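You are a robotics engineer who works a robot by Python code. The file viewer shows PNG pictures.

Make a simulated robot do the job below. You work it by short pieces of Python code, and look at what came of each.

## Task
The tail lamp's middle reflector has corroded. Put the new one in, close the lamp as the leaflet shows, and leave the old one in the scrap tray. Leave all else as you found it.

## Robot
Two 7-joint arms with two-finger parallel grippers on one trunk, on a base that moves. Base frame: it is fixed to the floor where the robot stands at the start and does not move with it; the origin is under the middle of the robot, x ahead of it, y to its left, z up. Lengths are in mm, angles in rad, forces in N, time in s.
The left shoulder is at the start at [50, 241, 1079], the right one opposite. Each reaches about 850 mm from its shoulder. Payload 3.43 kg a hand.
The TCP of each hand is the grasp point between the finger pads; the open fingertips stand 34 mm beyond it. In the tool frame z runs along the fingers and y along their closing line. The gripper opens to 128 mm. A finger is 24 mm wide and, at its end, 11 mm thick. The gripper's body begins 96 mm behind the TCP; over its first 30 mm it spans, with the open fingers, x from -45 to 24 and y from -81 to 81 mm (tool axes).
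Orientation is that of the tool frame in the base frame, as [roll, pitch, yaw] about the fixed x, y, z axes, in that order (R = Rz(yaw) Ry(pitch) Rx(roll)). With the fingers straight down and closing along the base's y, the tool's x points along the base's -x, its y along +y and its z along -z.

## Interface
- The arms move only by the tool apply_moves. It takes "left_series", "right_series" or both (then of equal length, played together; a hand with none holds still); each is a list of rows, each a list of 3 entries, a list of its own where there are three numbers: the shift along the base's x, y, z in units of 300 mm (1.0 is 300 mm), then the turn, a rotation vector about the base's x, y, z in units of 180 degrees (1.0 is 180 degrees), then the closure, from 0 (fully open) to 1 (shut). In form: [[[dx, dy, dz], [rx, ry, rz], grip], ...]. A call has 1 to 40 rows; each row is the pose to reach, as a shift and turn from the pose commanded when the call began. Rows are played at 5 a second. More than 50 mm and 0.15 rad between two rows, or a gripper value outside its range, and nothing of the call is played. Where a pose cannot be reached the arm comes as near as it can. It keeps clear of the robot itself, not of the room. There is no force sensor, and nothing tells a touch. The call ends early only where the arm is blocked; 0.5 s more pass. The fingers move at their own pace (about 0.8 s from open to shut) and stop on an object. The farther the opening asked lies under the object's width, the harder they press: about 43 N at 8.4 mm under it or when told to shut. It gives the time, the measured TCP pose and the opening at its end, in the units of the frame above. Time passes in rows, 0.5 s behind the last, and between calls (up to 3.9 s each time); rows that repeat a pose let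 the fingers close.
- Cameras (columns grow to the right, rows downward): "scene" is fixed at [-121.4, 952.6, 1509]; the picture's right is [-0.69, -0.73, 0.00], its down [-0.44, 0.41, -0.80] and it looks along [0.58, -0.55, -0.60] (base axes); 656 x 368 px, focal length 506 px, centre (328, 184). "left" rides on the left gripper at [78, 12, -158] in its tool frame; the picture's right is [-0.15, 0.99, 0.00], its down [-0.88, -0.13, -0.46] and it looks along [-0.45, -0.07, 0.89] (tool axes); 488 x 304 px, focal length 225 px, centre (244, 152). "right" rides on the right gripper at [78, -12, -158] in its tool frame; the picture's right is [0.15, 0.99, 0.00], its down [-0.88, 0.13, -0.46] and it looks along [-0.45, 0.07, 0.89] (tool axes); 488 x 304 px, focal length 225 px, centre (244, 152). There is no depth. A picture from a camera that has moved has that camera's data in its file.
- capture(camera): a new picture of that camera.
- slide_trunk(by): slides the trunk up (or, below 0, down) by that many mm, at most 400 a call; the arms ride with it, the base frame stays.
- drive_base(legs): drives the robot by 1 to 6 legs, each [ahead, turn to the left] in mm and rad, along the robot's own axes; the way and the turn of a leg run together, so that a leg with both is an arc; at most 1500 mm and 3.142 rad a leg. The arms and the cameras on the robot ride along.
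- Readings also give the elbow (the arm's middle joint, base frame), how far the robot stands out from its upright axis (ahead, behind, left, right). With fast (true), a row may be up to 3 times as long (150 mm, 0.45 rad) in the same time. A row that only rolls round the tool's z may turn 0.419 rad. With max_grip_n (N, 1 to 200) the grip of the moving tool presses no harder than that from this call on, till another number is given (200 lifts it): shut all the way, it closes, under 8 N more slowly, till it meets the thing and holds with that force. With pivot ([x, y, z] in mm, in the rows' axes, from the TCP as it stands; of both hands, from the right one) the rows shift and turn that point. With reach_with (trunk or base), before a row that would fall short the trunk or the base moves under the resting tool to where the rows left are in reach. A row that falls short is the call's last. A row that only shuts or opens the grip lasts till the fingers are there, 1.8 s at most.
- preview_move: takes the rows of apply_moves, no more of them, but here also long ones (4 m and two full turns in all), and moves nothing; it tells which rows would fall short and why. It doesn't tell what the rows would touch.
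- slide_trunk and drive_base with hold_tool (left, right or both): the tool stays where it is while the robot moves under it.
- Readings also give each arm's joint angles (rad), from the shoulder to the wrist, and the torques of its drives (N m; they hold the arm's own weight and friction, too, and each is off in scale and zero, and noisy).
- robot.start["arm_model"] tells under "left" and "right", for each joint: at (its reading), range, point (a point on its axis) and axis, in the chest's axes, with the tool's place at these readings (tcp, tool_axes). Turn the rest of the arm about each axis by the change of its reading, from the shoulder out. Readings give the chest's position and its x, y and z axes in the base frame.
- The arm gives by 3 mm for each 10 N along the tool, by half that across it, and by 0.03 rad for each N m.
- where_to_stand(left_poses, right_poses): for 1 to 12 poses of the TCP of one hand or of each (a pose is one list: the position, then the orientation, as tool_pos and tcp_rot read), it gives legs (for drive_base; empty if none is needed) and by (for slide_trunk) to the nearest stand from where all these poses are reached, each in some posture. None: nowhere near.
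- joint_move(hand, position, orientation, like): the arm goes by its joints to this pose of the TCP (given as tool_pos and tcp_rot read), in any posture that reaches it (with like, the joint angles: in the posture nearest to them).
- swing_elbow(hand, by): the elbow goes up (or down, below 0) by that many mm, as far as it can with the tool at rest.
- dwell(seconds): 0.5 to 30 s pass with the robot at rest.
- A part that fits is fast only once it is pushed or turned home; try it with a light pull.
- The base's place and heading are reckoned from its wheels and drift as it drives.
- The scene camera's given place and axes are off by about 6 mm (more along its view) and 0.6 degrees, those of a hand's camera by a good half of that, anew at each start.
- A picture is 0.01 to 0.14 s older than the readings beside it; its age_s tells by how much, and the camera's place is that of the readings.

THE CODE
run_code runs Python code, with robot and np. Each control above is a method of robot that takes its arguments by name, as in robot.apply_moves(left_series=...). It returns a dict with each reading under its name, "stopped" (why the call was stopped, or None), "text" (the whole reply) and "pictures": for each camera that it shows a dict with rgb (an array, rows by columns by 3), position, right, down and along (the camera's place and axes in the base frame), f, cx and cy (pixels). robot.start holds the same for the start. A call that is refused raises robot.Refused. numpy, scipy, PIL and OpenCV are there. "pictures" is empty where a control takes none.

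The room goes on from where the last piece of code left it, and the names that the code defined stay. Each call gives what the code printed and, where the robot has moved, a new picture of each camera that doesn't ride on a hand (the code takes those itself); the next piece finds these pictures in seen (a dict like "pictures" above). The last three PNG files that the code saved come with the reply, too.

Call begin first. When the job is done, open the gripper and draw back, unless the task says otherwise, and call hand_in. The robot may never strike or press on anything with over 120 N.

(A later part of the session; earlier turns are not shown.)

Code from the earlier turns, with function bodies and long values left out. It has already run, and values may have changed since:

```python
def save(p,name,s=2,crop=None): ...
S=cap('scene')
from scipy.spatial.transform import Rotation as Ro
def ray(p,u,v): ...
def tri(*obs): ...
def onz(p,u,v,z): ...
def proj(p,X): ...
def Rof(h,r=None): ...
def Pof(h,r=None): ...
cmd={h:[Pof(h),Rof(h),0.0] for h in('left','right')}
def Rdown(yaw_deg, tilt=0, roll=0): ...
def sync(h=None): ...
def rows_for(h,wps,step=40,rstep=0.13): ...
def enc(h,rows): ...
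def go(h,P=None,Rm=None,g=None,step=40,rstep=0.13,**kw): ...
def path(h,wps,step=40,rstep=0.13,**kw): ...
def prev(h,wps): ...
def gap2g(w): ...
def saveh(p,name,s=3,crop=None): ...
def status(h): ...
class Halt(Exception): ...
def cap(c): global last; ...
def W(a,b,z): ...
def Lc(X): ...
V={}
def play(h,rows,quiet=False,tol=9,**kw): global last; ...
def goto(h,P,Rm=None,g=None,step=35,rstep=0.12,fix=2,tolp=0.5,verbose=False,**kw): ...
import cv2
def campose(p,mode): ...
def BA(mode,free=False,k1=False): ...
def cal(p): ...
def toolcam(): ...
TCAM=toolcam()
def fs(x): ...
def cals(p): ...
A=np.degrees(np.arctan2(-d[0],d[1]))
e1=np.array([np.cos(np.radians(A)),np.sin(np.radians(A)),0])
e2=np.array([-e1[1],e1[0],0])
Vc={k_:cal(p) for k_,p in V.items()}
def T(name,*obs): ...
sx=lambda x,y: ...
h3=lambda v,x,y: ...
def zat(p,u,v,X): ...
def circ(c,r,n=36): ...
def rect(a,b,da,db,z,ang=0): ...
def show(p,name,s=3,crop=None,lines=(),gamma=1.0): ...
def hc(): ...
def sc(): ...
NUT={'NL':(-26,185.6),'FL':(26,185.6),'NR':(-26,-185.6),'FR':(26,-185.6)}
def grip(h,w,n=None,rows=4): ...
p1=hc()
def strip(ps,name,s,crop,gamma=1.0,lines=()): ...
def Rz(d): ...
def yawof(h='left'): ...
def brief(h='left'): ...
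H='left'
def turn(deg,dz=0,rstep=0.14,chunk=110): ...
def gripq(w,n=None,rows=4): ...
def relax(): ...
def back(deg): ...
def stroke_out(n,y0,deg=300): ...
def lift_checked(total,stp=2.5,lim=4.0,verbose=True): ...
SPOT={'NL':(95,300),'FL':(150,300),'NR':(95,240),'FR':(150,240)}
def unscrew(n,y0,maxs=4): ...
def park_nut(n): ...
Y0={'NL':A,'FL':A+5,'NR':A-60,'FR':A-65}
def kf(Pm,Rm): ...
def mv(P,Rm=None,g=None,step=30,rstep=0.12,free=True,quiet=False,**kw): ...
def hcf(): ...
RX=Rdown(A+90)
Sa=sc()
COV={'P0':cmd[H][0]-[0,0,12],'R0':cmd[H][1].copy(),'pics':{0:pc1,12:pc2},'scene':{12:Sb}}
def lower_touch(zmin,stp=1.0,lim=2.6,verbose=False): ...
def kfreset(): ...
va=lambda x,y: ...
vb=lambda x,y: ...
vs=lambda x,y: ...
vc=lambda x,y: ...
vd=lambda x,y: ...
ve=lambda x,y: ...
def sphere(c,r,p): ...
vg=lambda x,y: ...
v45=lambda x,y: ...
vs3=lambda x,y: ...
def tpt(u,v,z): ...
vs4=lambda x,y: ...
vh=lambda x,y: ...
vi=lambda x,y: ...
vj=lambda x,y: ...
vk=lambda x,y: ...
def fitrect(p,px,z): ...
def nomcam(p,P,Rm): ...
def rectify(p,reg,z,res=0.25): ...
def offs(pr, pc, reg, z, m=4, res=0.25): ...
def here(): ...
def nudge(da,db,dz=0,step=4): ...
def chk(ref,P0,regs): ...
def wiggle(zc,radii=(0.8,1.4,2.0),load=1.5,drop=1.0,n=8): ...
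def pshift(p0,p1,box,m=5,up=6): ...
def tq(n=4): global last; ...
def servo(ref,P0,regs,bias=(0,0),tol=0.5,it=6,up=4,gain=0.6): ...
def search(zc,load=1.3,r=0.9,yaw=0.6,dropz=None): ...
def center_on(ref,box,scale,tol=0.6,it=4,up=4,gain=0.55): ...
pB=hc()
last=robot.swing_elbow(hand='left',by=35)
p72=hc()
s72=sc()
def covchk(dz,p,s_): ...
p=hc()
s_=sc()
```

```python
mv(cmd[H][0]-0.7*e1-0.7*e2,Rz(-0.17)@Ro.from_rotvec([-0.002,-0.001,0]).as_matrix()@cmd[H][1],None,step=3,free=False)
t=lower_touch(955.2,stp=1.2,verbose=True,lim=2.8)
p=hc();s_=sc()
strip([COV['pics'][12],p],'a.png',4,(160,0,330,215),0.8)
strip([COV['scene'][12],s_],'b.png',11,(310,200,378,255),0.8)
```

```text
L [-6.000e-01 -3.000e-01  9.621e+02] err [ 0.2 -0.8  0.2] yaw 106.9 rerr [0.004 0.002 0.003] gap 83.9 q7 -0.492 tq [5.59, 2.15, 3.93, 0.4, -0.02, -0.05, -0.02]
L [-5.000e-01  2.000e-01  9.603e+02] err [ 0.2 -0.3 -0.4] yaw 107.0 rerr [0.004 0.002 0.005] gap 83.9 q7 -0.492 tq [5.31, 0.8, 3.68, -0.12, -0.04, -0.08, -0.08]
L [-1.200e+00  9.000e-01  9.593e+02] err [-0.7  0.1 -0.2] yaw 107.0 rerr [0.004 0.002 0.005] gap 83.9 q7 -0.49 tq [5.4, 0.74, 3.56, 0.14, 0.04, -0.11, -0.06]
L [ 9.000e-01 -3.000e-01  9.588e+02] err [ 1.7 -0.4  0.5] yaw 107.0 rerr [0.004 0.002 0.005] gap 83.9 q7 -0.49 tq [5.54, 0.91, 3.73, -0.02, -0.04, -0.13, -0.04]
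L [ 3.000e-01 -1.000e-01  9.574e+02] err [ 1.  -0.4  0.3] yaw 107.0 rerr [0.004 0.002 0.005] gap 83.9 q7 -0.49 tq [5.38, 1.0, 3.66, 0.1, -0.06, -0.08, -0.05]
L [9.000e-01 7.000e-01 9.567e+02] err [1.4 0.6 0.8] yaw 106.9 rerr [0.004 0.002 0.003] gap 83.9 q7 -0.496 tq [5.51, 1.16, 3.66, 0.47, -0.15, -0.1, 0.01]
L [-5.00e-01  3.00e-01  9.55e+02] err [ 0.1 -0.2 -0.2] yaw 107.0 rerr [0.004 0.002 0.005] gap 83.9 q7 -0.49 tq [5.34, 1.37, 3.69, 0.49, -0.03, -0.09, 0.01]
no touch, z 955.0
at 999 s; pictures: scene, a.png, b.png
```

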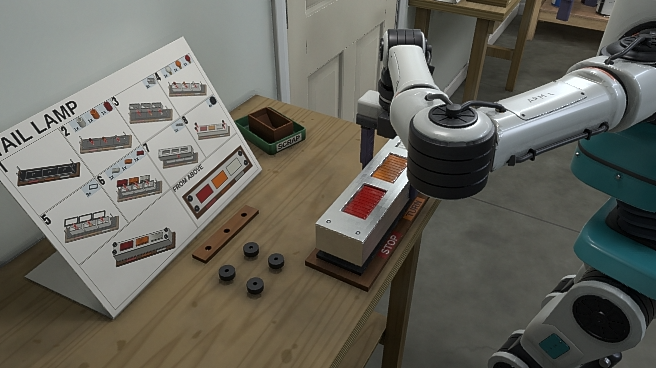

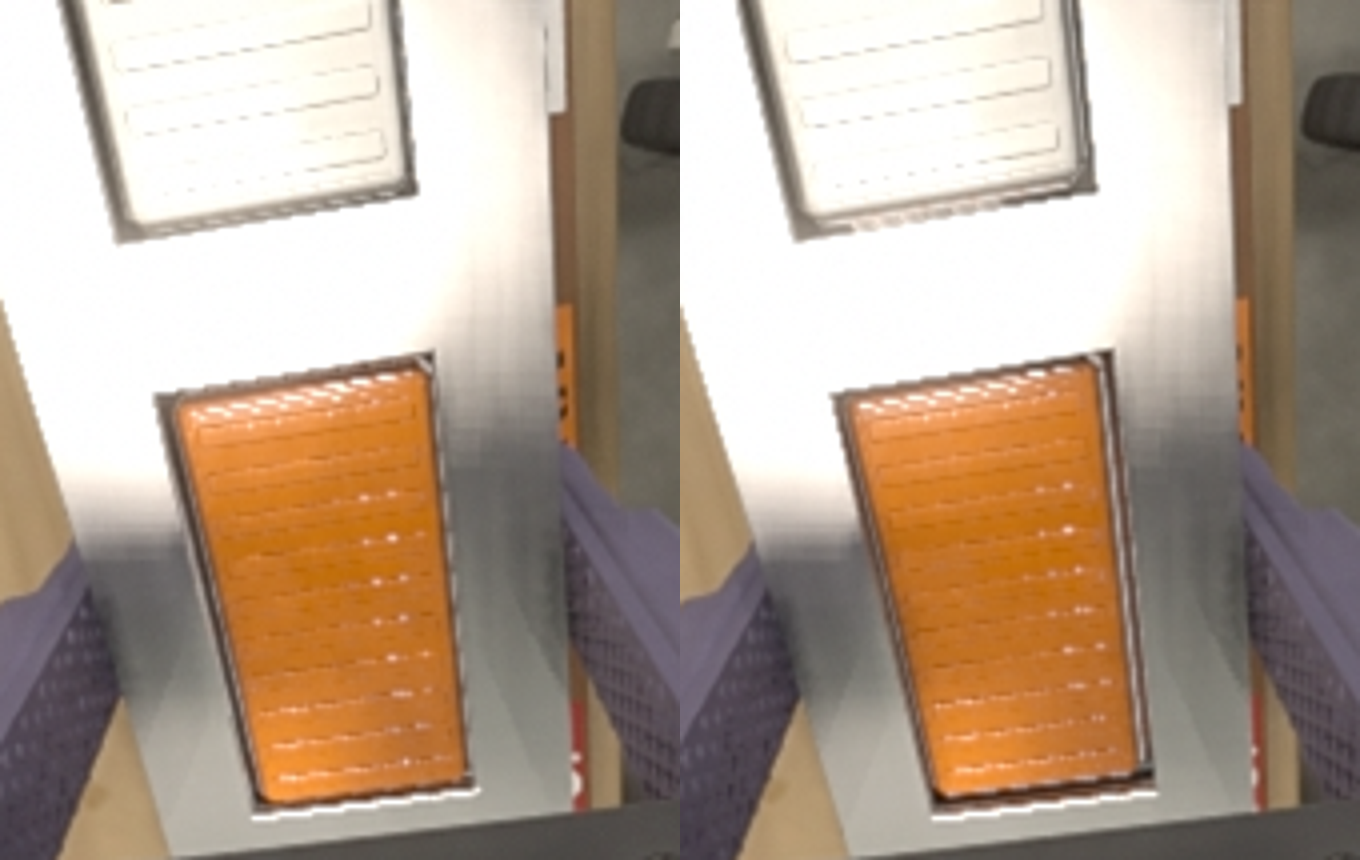

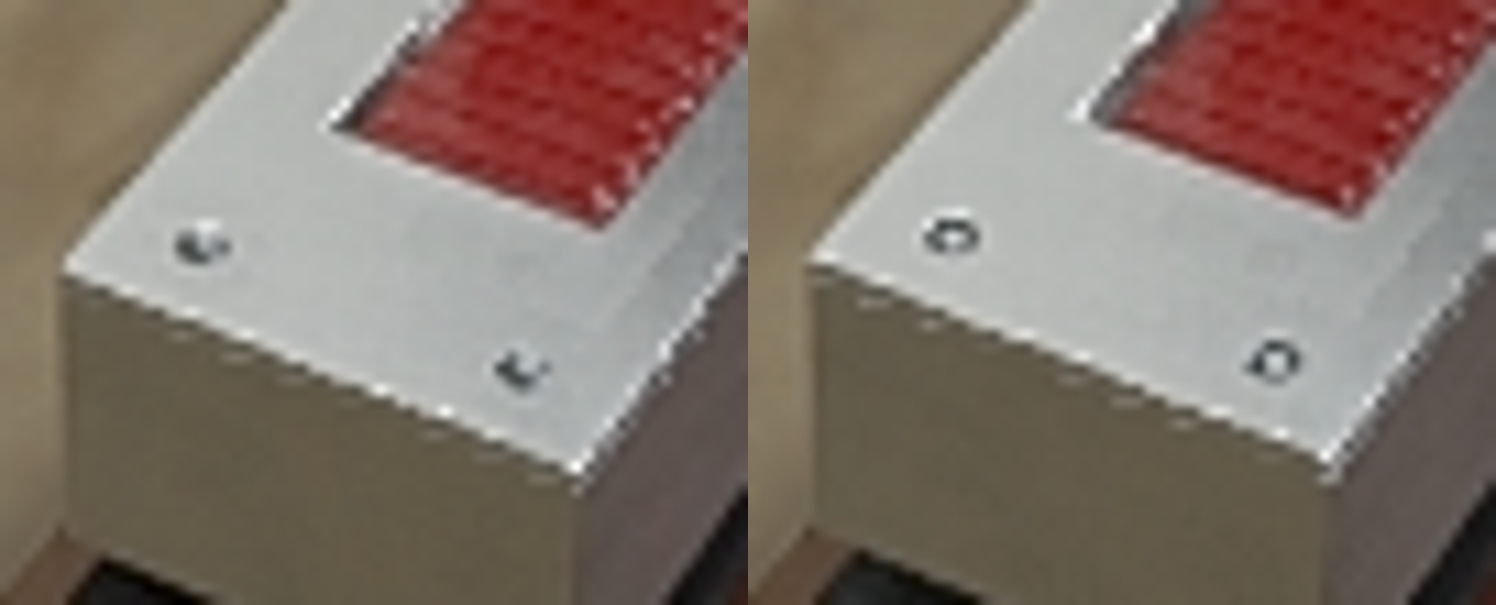

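```python
nudge(0.4,-0.3,-1.0)
t=lower_touch(939,stp=1.2,verbose=True,lim=3.0)
p=hc();s_=sc()
strip([COV['pics'][0],p],'a.png',4,(160,0,330,215),0.8)
strip([Sa,s_],'b.png',8,(300,195,395,295),0.8)
```

```text
L [ 1.000e+00 -3.000e-01  9.539e+02] err [ 1.3 -0.2 -0.3] yaw 106.9 rerr [0.004 0.002 0.003] gap 83.9 q7 -0.492 tq [5.58, 2.39, 3.69, 0.34, -0.14, -0.13, 0.03]
L [ 9.000e-01 -3.000e-01  9.519e+02] err [ 1.2 -0.2 -1.1] yaw 106.9 rerr [0.004 0.002 0.003] gap 83.9 q7 -0.492 tq [5.32, 1.91, 3.58, 0.05, -0.12, -0.12, -0.03]
L [ 6.000e-01 -4.000e-01  9.518e+02] err [ 0.9 -0.4  0. ] yaw 106.9 rerr [0.004 0.002 0.003] gap 83.9 q7 -0.492 tq [5.68, 1.81, 3.77, 0.02, -0.15, -0.17, -0.04]
L [-3.000e-01  3.000e-01  9.502e+02] err [-0.1 -0.  -0.4] yaw 106.9 rerr [0.004 0.002 0.003] gap 83.9 q7 -0.492 tq [5.58, 1.97, 3.86, 0.07, -0.15, -0.18, -0.11]
L [7.000e-01 4.000e-01 9.501e+02] err [0.8 0.4 0.7] yaw 106.9 rerr [0.004 0.002 0.003] gap 83.9 q7 -0.494 tq [5.6, 1.64, 3.7, 0.43, -0.11, -0.09, -0.05]
L [-2.000e-01  4.000e-01  9.472e+02] err [-0.1  0.2 -1. ] yaw 106.9 rerr [0.004 0.002 0.003] gap 83.9 q7 -0.494 tq [5.43, 1.81, 3.61, 0.39, -0.05, -0.11, -0.08]
L [-9.000e-01  3.000e-01  9.473e+02] err [-0.7 -0.1  0.3] yaw 106.9 rerr [0.004 0.002 0.003] gap 83.9 q7 -0.494 tq [5.41, 1.11, 3.82, 0.2, -0.12, -0.14, 0.0]
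L [ 2.000e-01 -9.000e-01  9.468e+02] err [ 0.7 -1.   1. ] yaw 106.9 rerr [0.004 0.002 0.003] gap 83.9 q7 -0.494 tq [5.54, 1.6, 3.73, 0.08, -0.1, -0.12, -0.11]
L [-1.500e+00 -6.000e-01  9.427e+02] err [-1.  -1.2 -1.9] yaw 107.0 rerr [0.004 0.002 0.005] gap 83.9 q7 -0.489 tq [5.66, 1.22, 3.61, 0.47, -0.01, -0.08, -0.06]
L [-3.000e-01 -3.000e-01  9.425e+02] err [ 0.  -0.5 -0.9] yaw 106.9 rerr [0.004 0.002 0.003] gap 83.9 q7 -0.49 tq [5.4, 2.41, 3.67, 0.38, 0.08, -0.12, -0.08]
L [-2.000e-01 -4.000e-01  9.421e+02] err [ 0.1 -0.6 -0.1] yaw 107.0 rerr [0.001 0.001 0.005] gap 83.9 q7 -0.492 tq [5.11, 2.1, 3.49, 0.19, -0.03, -0.02, -0.01]
L [1.000e-01 4.000e-01 9.441e+02] err [0.2 0.2 3.1] yaw 107.0 rerr [0.001 0.001 0.005] gap 83.9 q7 -0.496 tq [4.61, 2.45, 2.57, -0.19, -0.29, 0.21, -0.04]
touch at 944.1 cmd 941.0
at 1005 s; pictures: scene, a.png, b.png
```

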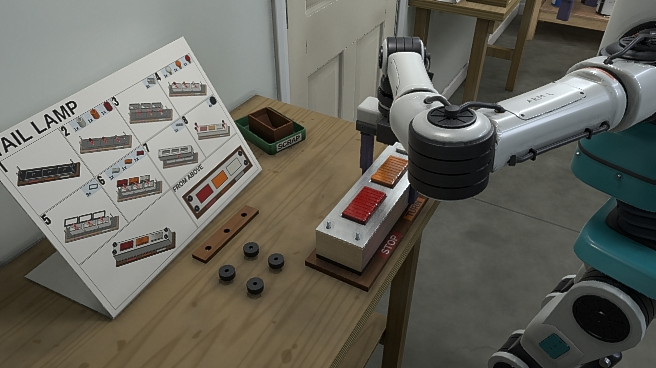

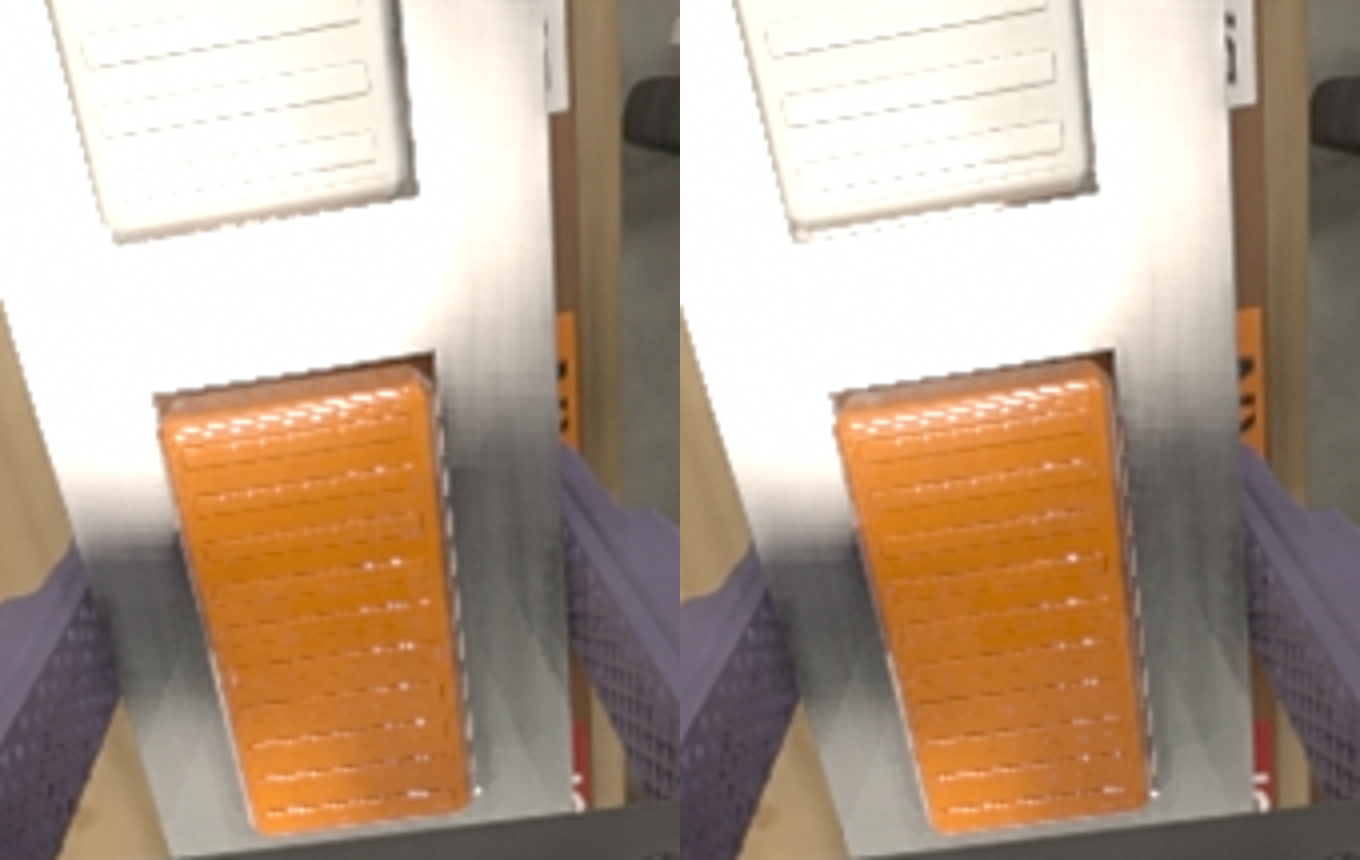

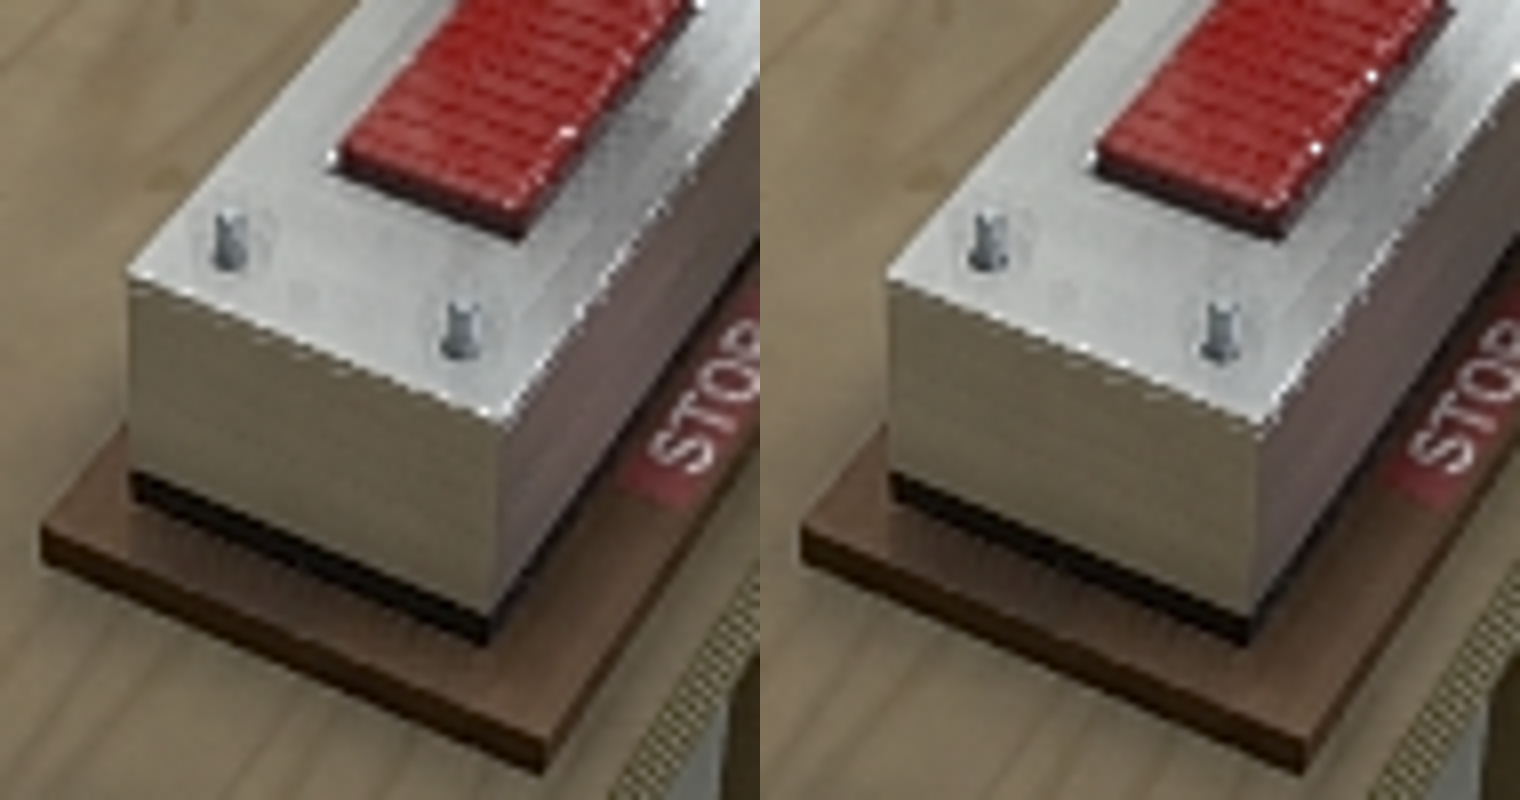

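```python
nudge(0,0,1.8)
gripq(104,None,5)
mv(cmd[H][0]+[0,0,85],None,None,step=10)
gripq(40,40,5)
s_=sc();pK=hcf()
def findhole(p,X,r=6):
    u,v=proj(p,X);g=cv2.cvtColor(p['rgb'],cv2.COLOR_RGB2GRAY).astype(np.float32)
    up=6;u0,v0=int(u)-14,int(v)-14;G=cv2.resize(g[v0:v0+29,u0:u0+29],None,fx=up,fy=up,interpolation=cv2.INTER_CUBIC)
    sc_=p['f']/((np.array(X)-p['position'])@p['along'])*up
    yy,xx=np.mgrid[-int(7*sc_):int(7*sc_)+1,-int(7*sc_):int(7*sc_)+1];rr=np.hypot(xx,yy)/sc_
    K=(rr<3.2)/np.sum(rr<3.2)-((rr>4)&(rr<7))/np.sum((rr>4)&(rr<7))
    F=cv2.filter2D(G,-1,K.astype(np.float32),borderType=cv2.BORDER_REPLICATE)
    yy,xx=np.mgrid[:F.shape[0],:F.shape[1]];F[np.hypot((xx+.5)/up+u0-u,(yy+.5)/up+v0-v)>r]=1e3
    i,j=np.unravel_index(F.argmin(),F.shape);return (j+.5)/up+u0,(i+.5)/up+v0,F.min()
ZT=896.5
def over_nut(n):
    mv(W(*SPOT[n],1020),RX,None,quiet=True)
    mv(W(*SPOT[n],945),RX,None,step=20)
    p=here();u,v,q=findhole(p,W(*SPOT[n],ZT));X=onz(p,u,v,ZT);print(n,'found',Lc(X),round(q,1))
    show(p,'a.png',6,(190,70,300,180),[circ(X,13),circ(X,3.4)],gamma=0.8);return X
X=over_nut('NL')
print('orig nut in tool',tpt(243.2,133.8,22.8))
show(s_,'b.png',4,(290,100,480,300),gamma=0.8)
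```

```text
L [-0.000e+00  4.000e-01  9.441e+02] err [0.1 0.2 1.3] yaw 107.1 rerr [0.001 0.001 0.006] gap 83.9 q7 -0.494 tq [5.27, 1.59, 3.33, 0.38, -0.07, 0.14, 0.0]
L [-3.0000e-01  1.3000e+00  1.0289e+03] err [-0.4  1.   1.1] yaw 107.1 rerr [0.001 0.001 0.006] gap 103.7 q7 -0.49 tq [5.48, -0.59, 3.13, -0.78, 0.05, 0.01, -0.1]
L [ 94.9 300.3 944.8] err [-0.2  0.2 -0.2] yaw 106.9 rerr [0.002 0.002 0.   ] gap 40.0 q7 -1.588 tq [4.25, 5.54, 3.48, -0.39, 0.03, -0.02, -0.03]
NL found [ 92.9 297.4 896.5] -25.1
orig nut in tool [ 2.06  0.37 22.8 ]
at 1016 s; pictures: scene, a.png, b.png
```

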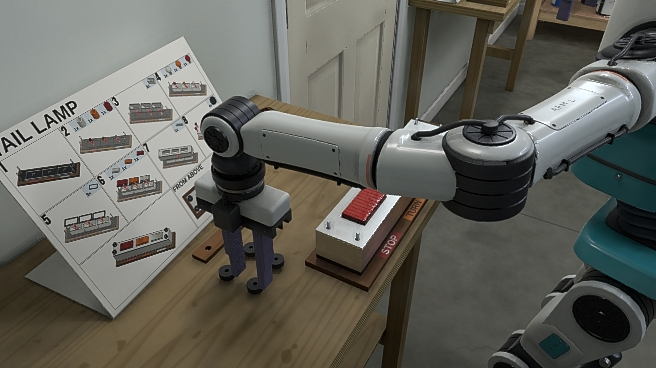

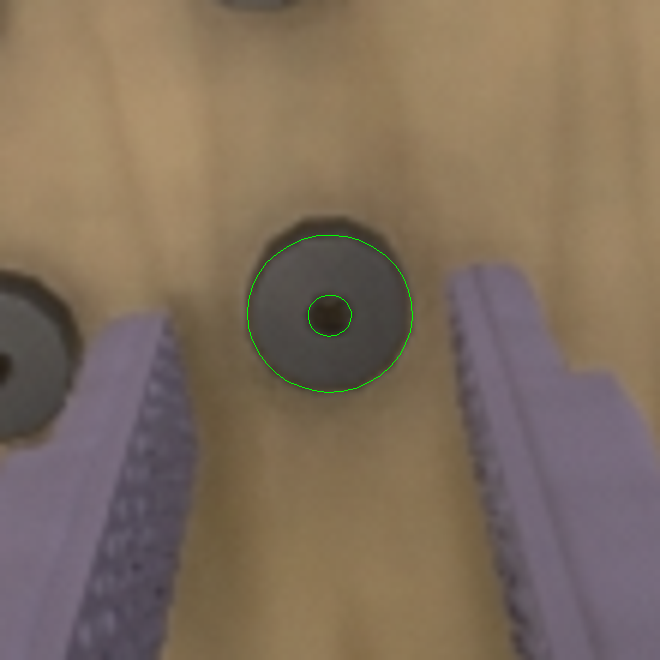

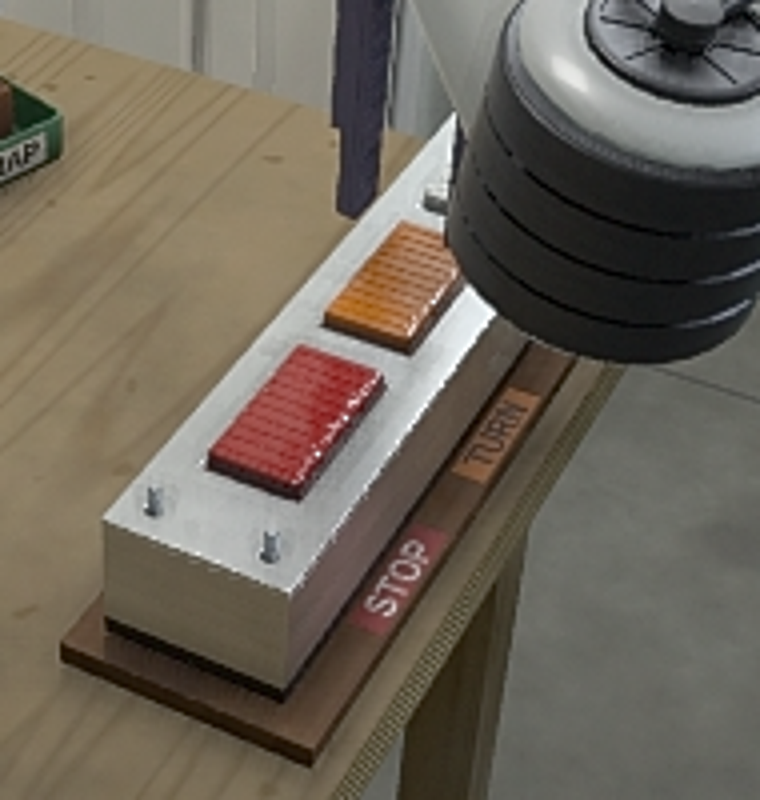

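```python
NH={}
def nut_in_tool(p,z=22.8):
    q=dict(TCAM);q['rgb']=p['rgb'];u,v,s=findhole(q,[0,0,z],r=6);return tpt(u,v,z),(u,v,s)
def pick_nut(n,X):
    mv(np.array([X[0],X[1],919.3])+0.5*e2,RX,None,step=5)
    for i in range(3):
        t,_=nut_in_tool(cap(H));print('open',t)
        d=t-np.array([0.5,0.3,22.8])
        if np.abs(d[:2]).max()<0.8 or i==2: break
        base=cmd[H][0]+0.6*cmd[H][1]@np.array([d[0],d[1],0])
        path(H,[(base+[0,0,4],None,None,2.5),(base,None,None,1.4),(base,None,None)],quiet=True)
    gripq(0,25,7);brief()
    mv(cmd[H][0]+[0,0,12],None,None,step=4,quiet=True)
    p=hc();t,uv=nut_in_tool(p);print('held',t,uv);NH[n]=t
    mv(np.array([*cmd[H][0][:2],1040]),None,None,step=20,quiet=True)
    return p
pn=pick_nut('NL',X)
def over_stud(n,z=1045):
    y=Y0[n]+300
    mv(W(*NUT[n],1045),RX,None,quiet=True)
    turn(y-(A+90),0,0.2)
    mv(W(*NUT[n],z),Rdown(y),None)
    return here()
p=over_stud('NL');status(H)
strip([p1,pn],'b.png',6,(215,105,275,165),0.7)
show(p,'a.png',6,(170,40,320,190),[circ(W(*NUT[k_],968),3) for k_ in NUT]+[circ(W(*NUT[k_],953.5),3.7) for k_ in NUT],gamma=1.0)
```

```text
L [ 92.2 298.3 919.5] err [-0.8  0.1  0.2] yaw 106.9 rerr [0.002 0.002 0.   ] gap 40.0 q7 -1.578 tq [4.2, 6.16, 3.57, -0.71, 0.01, -0.06, -0.04]
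open [ 0.25 -1.58 22.8 ]
open [-0.62  0.   22.8 ]
open [ 0.05 -1.33 22.8 ]
L [ 92.  298.5 918.3] err [-1.8 -0.9 -1. ] yaw 106.9 rerr [0.002 0.002 0.   ] gap 25.7 q7 -1.58 tq [4.34, 6.79, 3.46, -0.3, 0.0, -0.01, -0.02]
held [ 0.14  0.12 22.8 ] (np.float64(243.25), np.float64(135.91666666666666), np.float32(-17.241331))
L [ -27.2  185.  1044.7] err [-1.  -0.9 -0.3] yaw -43.1 rerr [0.001 0.002 0.   ] gap 25.7 q7 2.531 tq [1.44, 6.25, 3.38, -1.0, -0.05, -0.05, -0.06]
left pos [ 268.2  515.9 1044.7] err [-0.8 -0.7 -0.2] rerr [0.001 0.002 0.   ] gap 25.7 q [1.222, 1.913, -1.047, 2.012, -1.382, 1.696, 2.531] elb [-29.3, 538.1, 1239.6] t 1033.3
at 1033 s; pictures: scene, b.png, a.png
```

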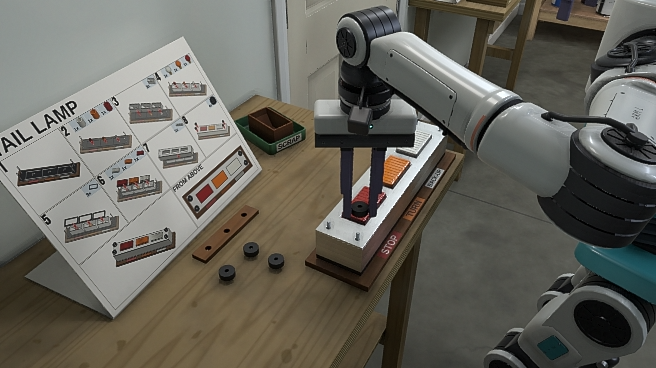

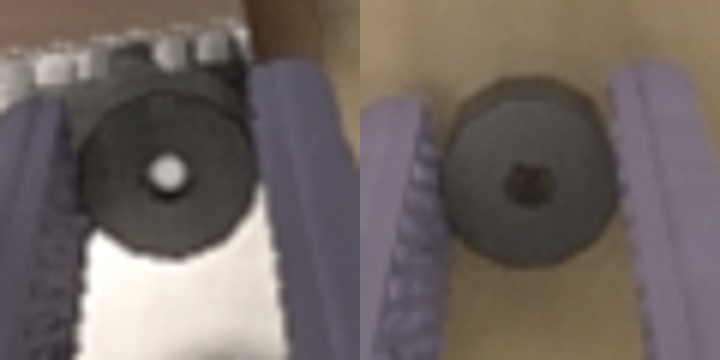

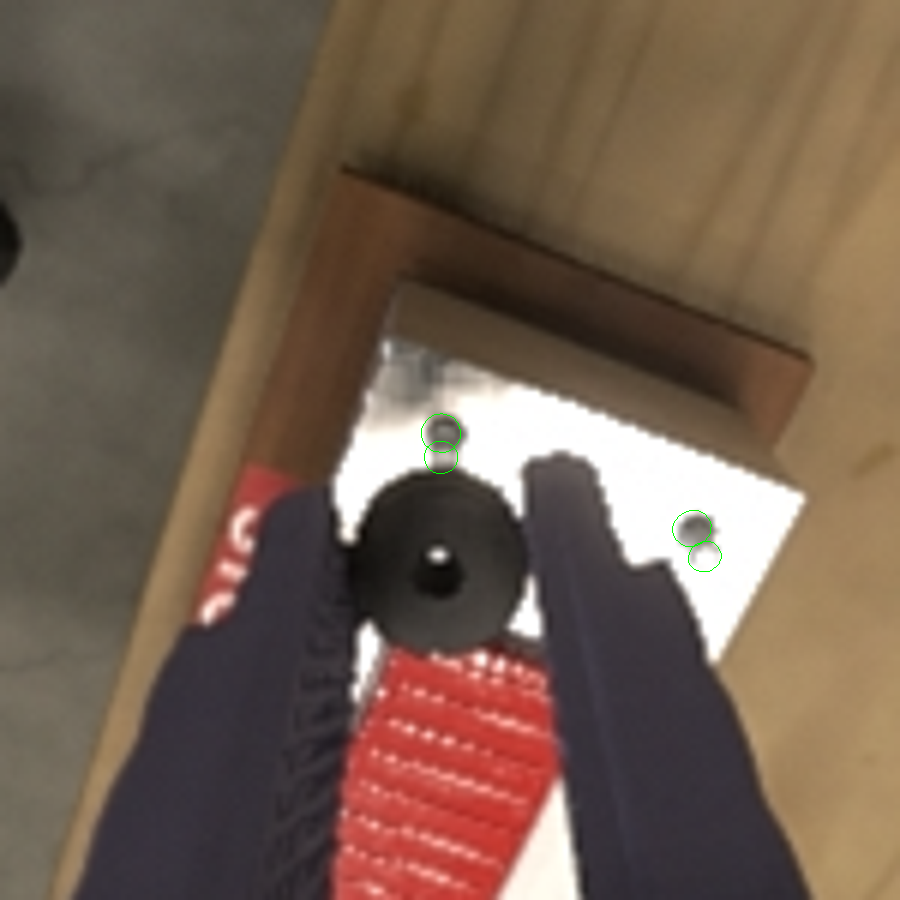

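```python
n='NL'
mv(W(*NUT[n],1011)+cmd[H][1]@np.array([0,0.3,0]),None,None,step=4)
t=lower_touch(993,stp=1.2,verbose=True,lim=2.4)
p=hc();s_=sc()
strip([p1,p],'a.png',6,(205,95,285,175),0.7)
strip([S,s_],'b.png',9,(315,200,385,260),0.8)
```

```text
L [ -24.8  186.  1008.1] err [ 0.8  0.5 -2.9] yaw -43.2 rerr [ 0.001  0.003 -0.001] gap 25.7 q7 2.524 tq [1.4, 7.0, 3.56, -0.65, -0.08, -0.08, 0.0]
L [ -24.9  186.  1008.1] err [ 0.5  0.4 -1.1] yaw -43.2 rerr [ 0.001  0.003 -0.001] gap 25.7 q7 2.524 tq [1.89, 6.63, 3.64, -1.05, -0.04, 0.03, -0.06]
L [ -26.4  186.9 1006.3] err [-1.2  0.8 -1.7] yaw -43.2 rerr [ 0.001  0.003 -0.001] gap 25.7 q7 2.52 tq [1.19, 7.09, 3.32, -0.58, 0.02, -0.08, -0.07]
L [ -26.4  186.4 1006.1] err [-1.   0.4 -0.7] yaw -43.2 rerr [ 0.001  0.003 -0.001] gap 25.7 q7 2.524 tq [1.22, 5.76, 3.42, -0.62, -0.06, -0.05, -0.01]
L [ -26.4  186.3 1005.8] err [-1.   0.3  0.2] yaw -43.2 rerr [ 0.001  0.003 -0.001] gap 25.7 q7 2.524 tq [0.83, 6.46, 2.9, -0.97, -0.08, -0.16, -0.06]
L [ -25.4  186.4 1005.7] err [-0.1  0.6  1.3] yaw -43.2 rerr [ 0.001  0.003 -0.001] gap 25.7 q7 2.524 tq [0.91, 6.69, 2.88, -0.28, -0.09, -0.23, 0.03]
L [ -26.7  186.  1003.2] err [-1.2 -0.1 -0. ] yaw -43.2 rerr [-0.001  0.001 -0.001] gap 25.7 q7 2.52 tq [1.04, 7.02, 3.49, -0.74, -0.3, 0.06, 0.05]
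L [ -26.9  186.6 1001.5] err [-1.6  0.4 -0.5] yaw -43.2 rerr [ 0.001  0.003 -0.001] gap 25.7 q7 2.522 tq [1.37, 7.47, 3.34, -0.88, -0.15, -0.03, -0.01]
L [ -26.7  186.  1001.4] err [-1.2 -0.1  0.6] yaw -43.2 rerr [ 0.001  0.003 -0.001] gap 25.7 q7 2.525 tq [1.29, 5.94, 3.69, -0.88, -0.05, -0.02, 0.02]
L [ -27.2  186.2 1001.6] err [-1.7 -0.1  2. ] yaw -43.2 rerr [-0.001  0.004 -0.001] gap 25.7 q7 2.522 tq [1.26, 5.87, 3.22, -1.66, -0.42, -0.44, -0.1]
L [-27.3 185.2 999. ] err [-1.5 -1.   0.6] yaw -43.2 rerr [-0.001  0.005 -0.002] gap 25.7 q7 2.522 tq [1.92, 6.99, 4.0, -1.61, -0.52, -0.46, -0.01]
L [-25.6 184.3 998.3] err [ 0.3 -1.4  1.1] yaw -43.2 rerr [ 0.001  0.007 -0.002] gap 25.7 q7 2.525 tq [1.47, 5.65, 3.53, -0.81, -0.32, -0.85, -0.01]
L [-25.7 184.4 998.3] err [ 0.2 -1.4  2.3] yaw -43.2 rerr [ 0.001  0.004 -0.002] gap 25.7 q7 2.524 tq [1.01, 5.84, 2.83, -1.76, -0.44, -0.6, -0.1]
L [-25.7 184.4 998.3] err [ 0.2 -1.4  3.5] yaw -43.2 rerr [-0.     0.003 -0.001] gap 25.7 q7 2.524 tq [0.49, 5.51, 1.88, -0.25, -0.18, -0.4, -0.01]
touch at 998.3 cmd 994.8
at 1041 s; pictures: scene, a.png, b.png
```

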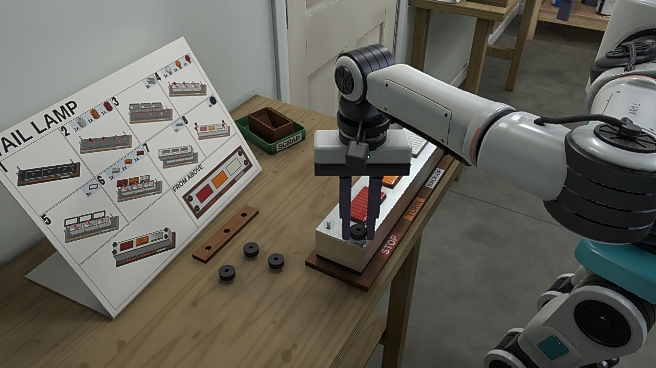

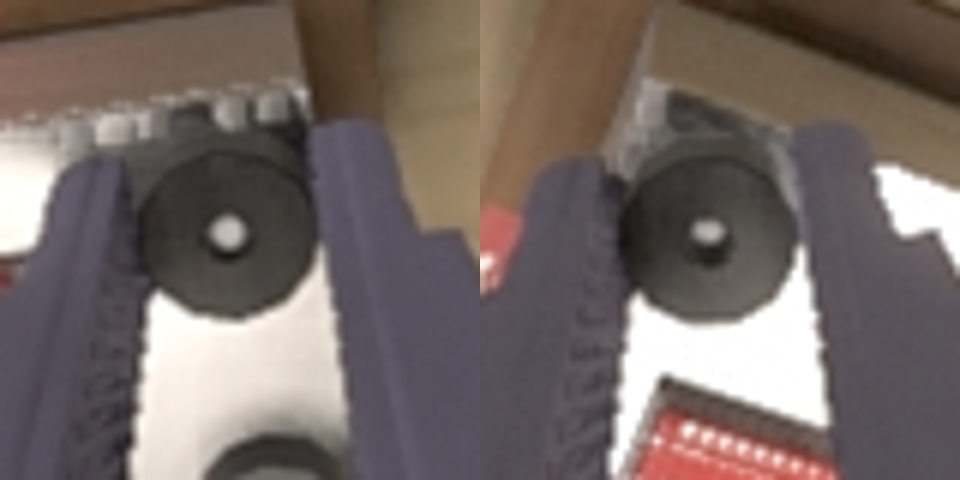

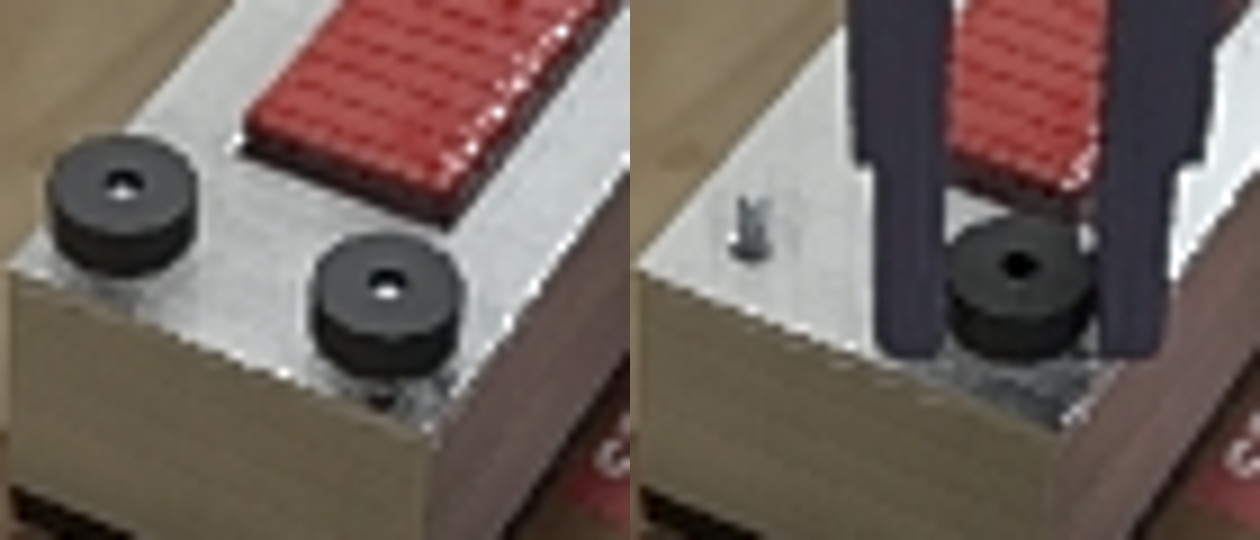

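```python
scr={}
def yawerr(): return Ro.from_matrix(Rof(H)@cmd[H][1].T).as_rotvec()[2]
def stroke_in(n,deg=300,stepd=50,zs=None,load=1.0,stop_tq=0.22,log=True):
    done=0
    while done<deg-1e-6:
        d=min(stepd,deg-done)
        z=zs-(done+d)/360-load
        go(H,np.array([*cmd[H][0][:2],z]),Rz(-d)@cmd[H][1],rstep=0.12,quiet=True);done+=d;scr[n]=scr.get(n,0)+d
        t7=last[H+'_joint torques'][6]
        if log: print('  ',n,scr[n],'z',Pof(H)[2],'yawerr',round(yawerr(),3),'t7',t7,'gap',last[H+'_finger_gap'])
        if t7<-stop_tq: return done,True
    return done,False
go(H,np.array([*cmd[H][0][:2],996.3]),quiet=True)
stroke_in(n,300,50,997.4)
pA=cap(H);z1=Pof(H)[2]
go(H,np.array([*cmd[H][0][:2],996.6+2.8]),step=1.2,quiet=True);brief();print(pshift(pA,cap(H),(150,40,330,100)))
go(H,np.array([*cmd[H][0][:2],996.6]),step=1.5,quiet=True);brief()
```

```text
NL 50 z 998.2 yawerr 0.003 t7 -0.09 gap 25.7
   NL 100 z 998.0 yawerr 0.006 t7 -0.04 gap 25.7
   NL 150 z 997.9 yawerr 0.001 t7 -0.11 gap 25.9
   NL 200 z 998.0 yawerr 0.0 t7 -0.1 gap 25.9
   NL 250 z 997.9 yawerr 0.001 t7 -0.07 gap 25.9
   NL 300 z 997.7 yawerr 0.007 t7 -0.07 gap 25.9
L [-26.9 185.  997.7] err [-1.1 -1.1 -1.7] yaw 17.2 rerr [-0.003  0.006  0.005] gap 25.9 q7 -2.704 tq [3.08, 5.72, 5.9, -1.13, -0.32, -0.45, 0.0]
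((0.0, 0.33), 0.99)
L [-26.9 185.  997.7] err [-1.1 -1.1  1.1] yaw 17.0 rerr [-0.003  0.003  0.002] gap 25.9 q7 -2.704 tq [1.41, 3.76, 3.44, -1.07, -0.37, -0.68, -0.07]
at 1055 s; pictures: scene
```

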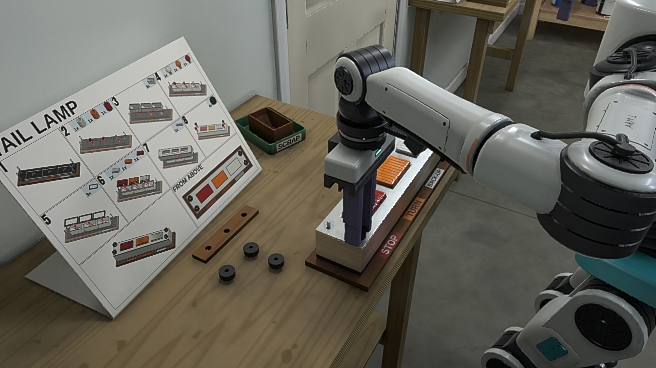

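```python
def regrip_in(n):
    gripq(35,40,4)
    z=997.3-scr[n]/360
    turn(300,0,0.3)
    mv(W(*NUT[n],z),Rdown(Y0[n]+300),None,step=4,quiet=True)
    gripq(0,25,6);return cmd[H][0][2]
def unload(n):
    go(H,np.array([*cmd[H][0][:2],997.3-scr[n]/360]),quiet=True)
for i in range(3):
    zs=regrip_in(n);d,hit=stroke_in(n,300,100,zs,load=0.5);unload(n)
    if hit: break
if not hit:
    zs=regrip_in(n);d,hit=stroke_in(n,150,50,zs,load=0.5)
    if not hit: d2,hit=stroke_in(n,150,10,zs-150/360,load=0.5,stop_tq=0.25)
print(hit,scr)
```

```text
NL 400 z 995.8 yawerr 0.003 t7 -0.08 gap 26.0
   NL 500 z 996.3 yawerr 0.004 t7 -0.03 gap 25.6
   NL 600 z 996.0 yawerr -0.001 t7 -0.08 gap 25.6
   NL 700 z 995.6 yawerr 0.002 t7 -0.12 gap 24.4
   NL 800 z 994.9 yawerr -0.002 t7 -0.08 gap 24.4
   NL 900 z 994.9 yawerr 0.003 t7 -0.1 gap 24.4
   NL 1000 z 993.5 yawerr 0.0 t7 -0.1 gap 25.8
   NL 1100 z 992.4 yawerr 0.0 t7 -0.19 gap 25.8
   NL 1200 z 992.1 yawerr 0.003 t7 0.0 gap 25.8
   NL 1250 z 993.2 yawerr -0.0 t7 -0.05 gap 25.6
   NL 1300 z 993.1 yawerr -0.002 t7 -0.03 gap 25.6
   NL 1350 z 993.4 yawerr -0.001 t7 -0.11 gap 25.5
   NL 1360 z 993.4 yawerr 0.002 t7 -0.11 gap 25.5
   NL 1370 z 993.4 yawerr -0.005 t7 -0.12 gap 25.5
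   NL 1380 z 993.4 yawerr 0.005 t7 -0.07 gap 25.5
   NL 1390 z 993.3 yawerr 0.0 t7 -0.07 gap 25.5
   NL 1400 z 993.3 yawerr -0.002 t7 -0.14 gap 25.5
   NL 1410 z 993.4 yawerr -0.003 t7 -0.12 gap 25.5
   NL 1420 z 993.5 yawerr -0.003 t7 -0.09 gap 25.5
   NL 1430 z 993.4 yawerr 0.0 t7 -0.08 gap 25.5
   NL 1440 z 993.5 yawerr 0.002 t7 -0.13 gap 25.6
   NL 1450 z 992.3 yawerr -0.002 t7 -0.13 gap 24.2
   NL 1460 z 992.2 yawerr 0.001 t7 -0.12 gap 24.2
   NL 1470 z 992.2 yawerr 0.0 t7 0.06 gap 24.2
   NL 1480 z 992.2 yawerr -0.0 t7 -0.11 gap 24.2
   NL 1490 z 993.3 yawerr 0.0 t7 -0.14 gap 24.2
   NL 1500 z 993.3 yawerr 0.004 t7 -0.13 gap 24.2
False {'NL': 1500}
at 1140 s; pictures: scene
```

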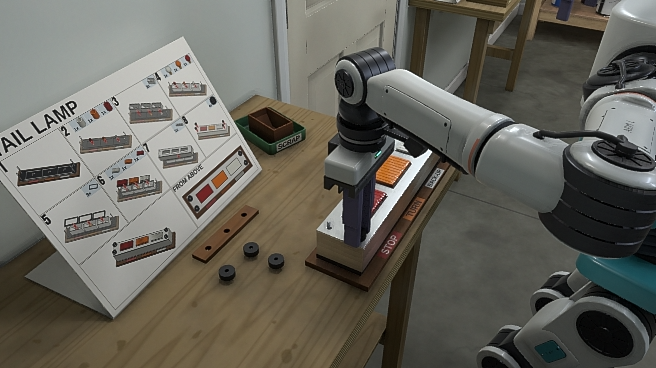

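```python
pA=hc();sA=sc()
scr[n]=1440;unload(n)
zs=regrip_in(n);scr[n]=1500;ps=[hc()];sB=sc()
for i in range(4):
    d,hit=stroke_in(n,10,10,zs,load=0.3,stop_tq=0.25);ps.append(hc())
    if hit: break
strip([p1,pA]+ps[:3],'a.png',7,(222,112,265,156),0.6)
strip([S,sB],'b.png',14,(338,212,378,252),0.8)
```

```text
NL 1510 z 995.4 yawerr 0.002 t7 -0.1 gap 25.6
   NL 1520 z 995.4 yawerr 0.005 t7 -0.15 gap 25.6
   NL 1530 z 995.4 yawerr -0.0 t7 -0.13 gap 25.6
   NL 1540 z 995.4 yawerr -0.002 t7 -0.14 gap 25.6
at 1153 s; pictures: scene, a.png, b.png
```

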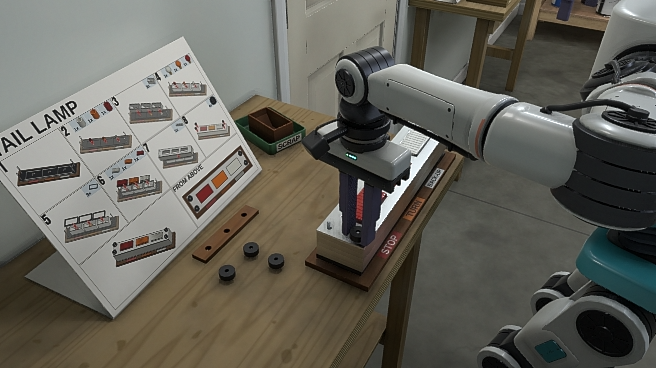

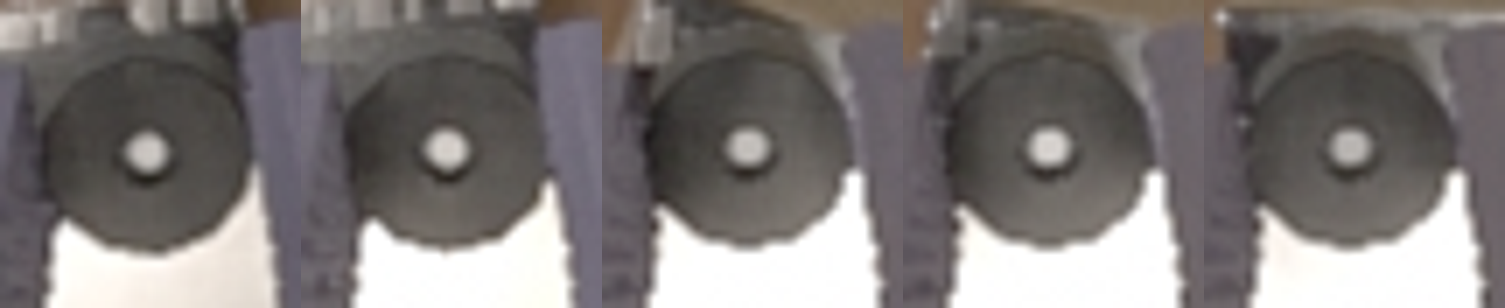

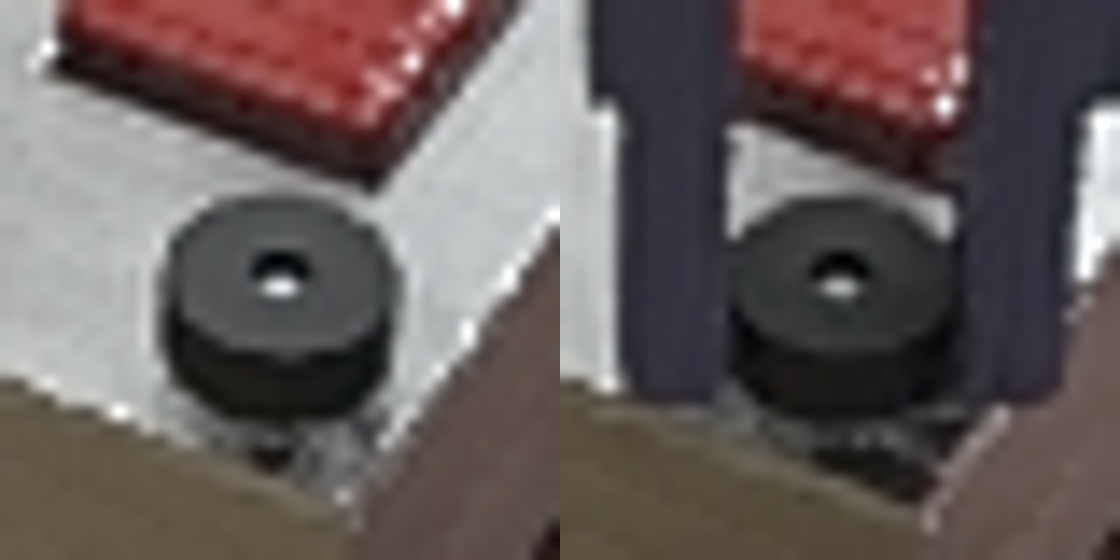

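```python
left=260;ps=[]
while left>0:
    d,hit=stroke_in(n,10,10,zs-(300-left)/360,load=0.3,stop_tq=0.25);left-=10
    if left%30==0 or hit: ps.append(hc())
    if hit: break
print(hit,left)
strip(ps[-5:],'a.png',7,(222,112,265,156),0.6)
```

```text
NL 1550 z 994.1 yawerr -0.0 t7 -0.18 gap 25.6
   NL 1560 z 994.1 yawerr 0.0 t7 -0.1 gap 25.6
   NL 1570 z 994.0 yawerr -0.002 t7 -0.13 gap 25.6
   NL 1580 z 994.0 yawerr 0.004 t7 -0.11 gap 25.6
   NL 1590 z 995.1 yawerr -0.003 t7 -0.11 gap 25.6
   NL 1600 z 995.0 yawerr 0.005 t7 -0.11 gap 25.6
   NL 1610 z 995.0 yawerr 0.0 t7 -0.11 gap 25.6
   NL 1620 z 995.0 yawerr 0.006 t7 -0.09 gap 25.6
   NL 1630 z 994.9 yawerr 0.001 t7 -0.01 gap 25.6
   NL 1640 z 993.9 yawerr 0.003 t7 -0.16 gap 25.6
   NL 1650 z 993.8 yawerr 0.004 t7 -0.1 gap 25.6
   NL 1660 z 993.8 yawerr 0.006 t7 -0.16 gap 25.6
   NL 1670 z 993.8 yawerr 0.005 t7 -0.17 gap 25.6
   NL 1680 z 994.6 yawerr 0.003 t7 -0.17 gap 25.6
   NL 1690 z 994.6 yawerr 0.006 t7 -0.21 gap 25.6
   NL 1700 z 994.6 yawerr 0.006 t7 -0.17 gap 25.6
   NL 1710 z 994.6 yawerr 0.006 t7 -0.24 gap 25.6
   NL 1720 z 994.6 yawerr 0.001 t7 -0.21 gap 25.6
   NL 1730 z 994.5 yawerr 0.004 t7 -0.25 gap 25.6
   NL 1740 z 994.5 yawerr 0.004 t7 -0.29 gap 25.6
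True 60
at 1168 s; pictures: scene, a.png
```

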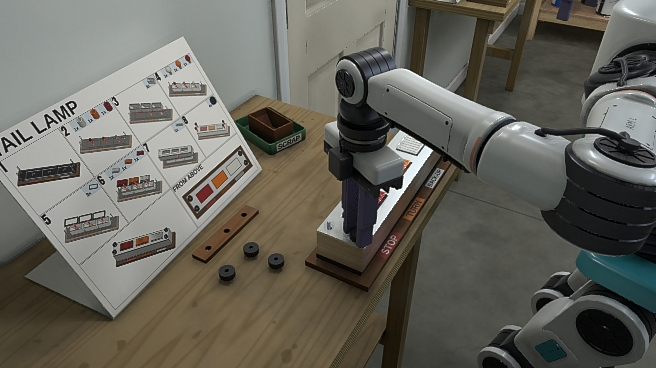

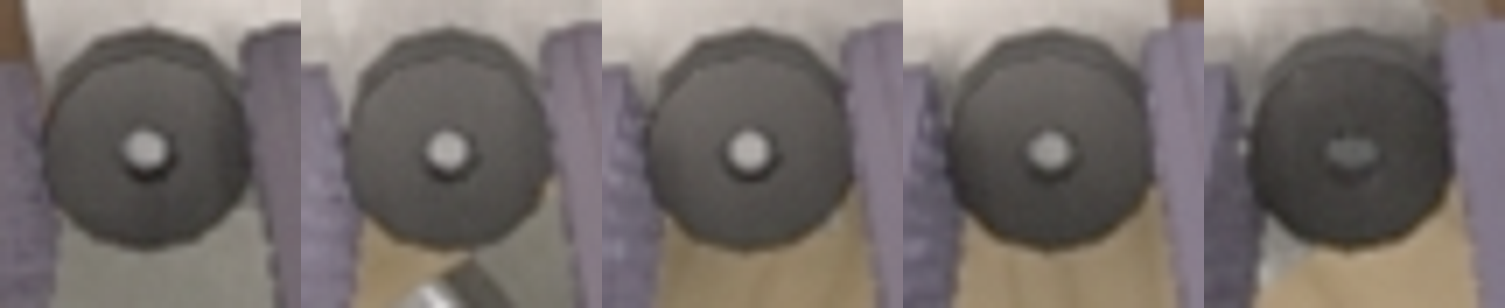

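```python
print(tq(4))
go(H,None,Rz(0.6)@cmd[H][1],quiet=True)
gripq(35,40,4)
mv(cmd[H][0]+[0,0,40],None,None,step=8)
gripq(128,None,5)
mv(V['i']['P'],V['i']['R'],None,step=15);pI=hc()
strip([Vc['i'],pI],'a.png',12,(265,25,325,85),0.6)
mv(W(100,100,1050),RX,gap2g(40))
ss=[cap('scene') for i in range(3)]
def subshift(p0,p1,box,m=2,up=12): return pshift(p0,p1,box,m,up)
for q in ss: print('nut',subshift(S,q,(351,227,365,238)),'hole',subshift(S,q,(354,229,362,236)),'corner',subshift(S,q,(312,224,320,236)),'lens',subshift(S,q,(338,208,372,224)),'board',subshift(S,q,(355,270,380,292)))
strip([S,ss[0]],'b.png',18,(340,218,378,254),0.8)
```

```text
[ 1.48  4.99  3.14 -0.09  0.46 -0.48 -0.12]
L [ -25.3  185.  1032.9] err [ 0.8 -0.1  0.4] yaw 77.4 rerr [ 0.002 -0.001 -0.001] gap 34.2 q7 -1.653 tq [1.4, 6.52, 3.72, -1.36, 0.09, 0.04, -0.01]
L [  29.3  168.9 1030.7] err [ 1.7 -0.5  0.2] yaw 61.8 rerr [-0.001  0.     0.001] gap 128.0 q7 -1.628 tq [2.05, 7.47, 3.35, -1.28, -0.43, -0.04, 0.03]
L [  98.6  100.1 1051. ] err [-1.3 -0.3  1. ] yaw 106.8 rerr [-0.     0.001 -0.001] gap 40.1 q7 -0.969 tq [6.33, 5.29, 3.75, 0.88, 0.05, -0.1, -0.08]
nut ((-0.08, 0.25), 0.9) hole ((0.0, 0.17), 0.95) corner ((0.58, 0.83), 0.86) lens ((0.5, -0.08), 0.93) board ((0.0, 0.0), 0.93)
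nut ((-0.08, 0.25), 0.9) hole ((0.0, 0.17), 0.95) corner ((0.58, 0.83), 0.86) lens ((0.5, -0.08), 0.93) board ((0.0, 0.0), 0.94)
nut ((-0.08, 0.25), 0.9) hole ((0.0, 0.17), 0.95) corner ((0.58, 0.83), 0.85) lens ((0.5, -0.08), 0.93) board ((0.0, 0.0), 0.93)
at 1179 s; pictures: scene, a.png, b.png
```

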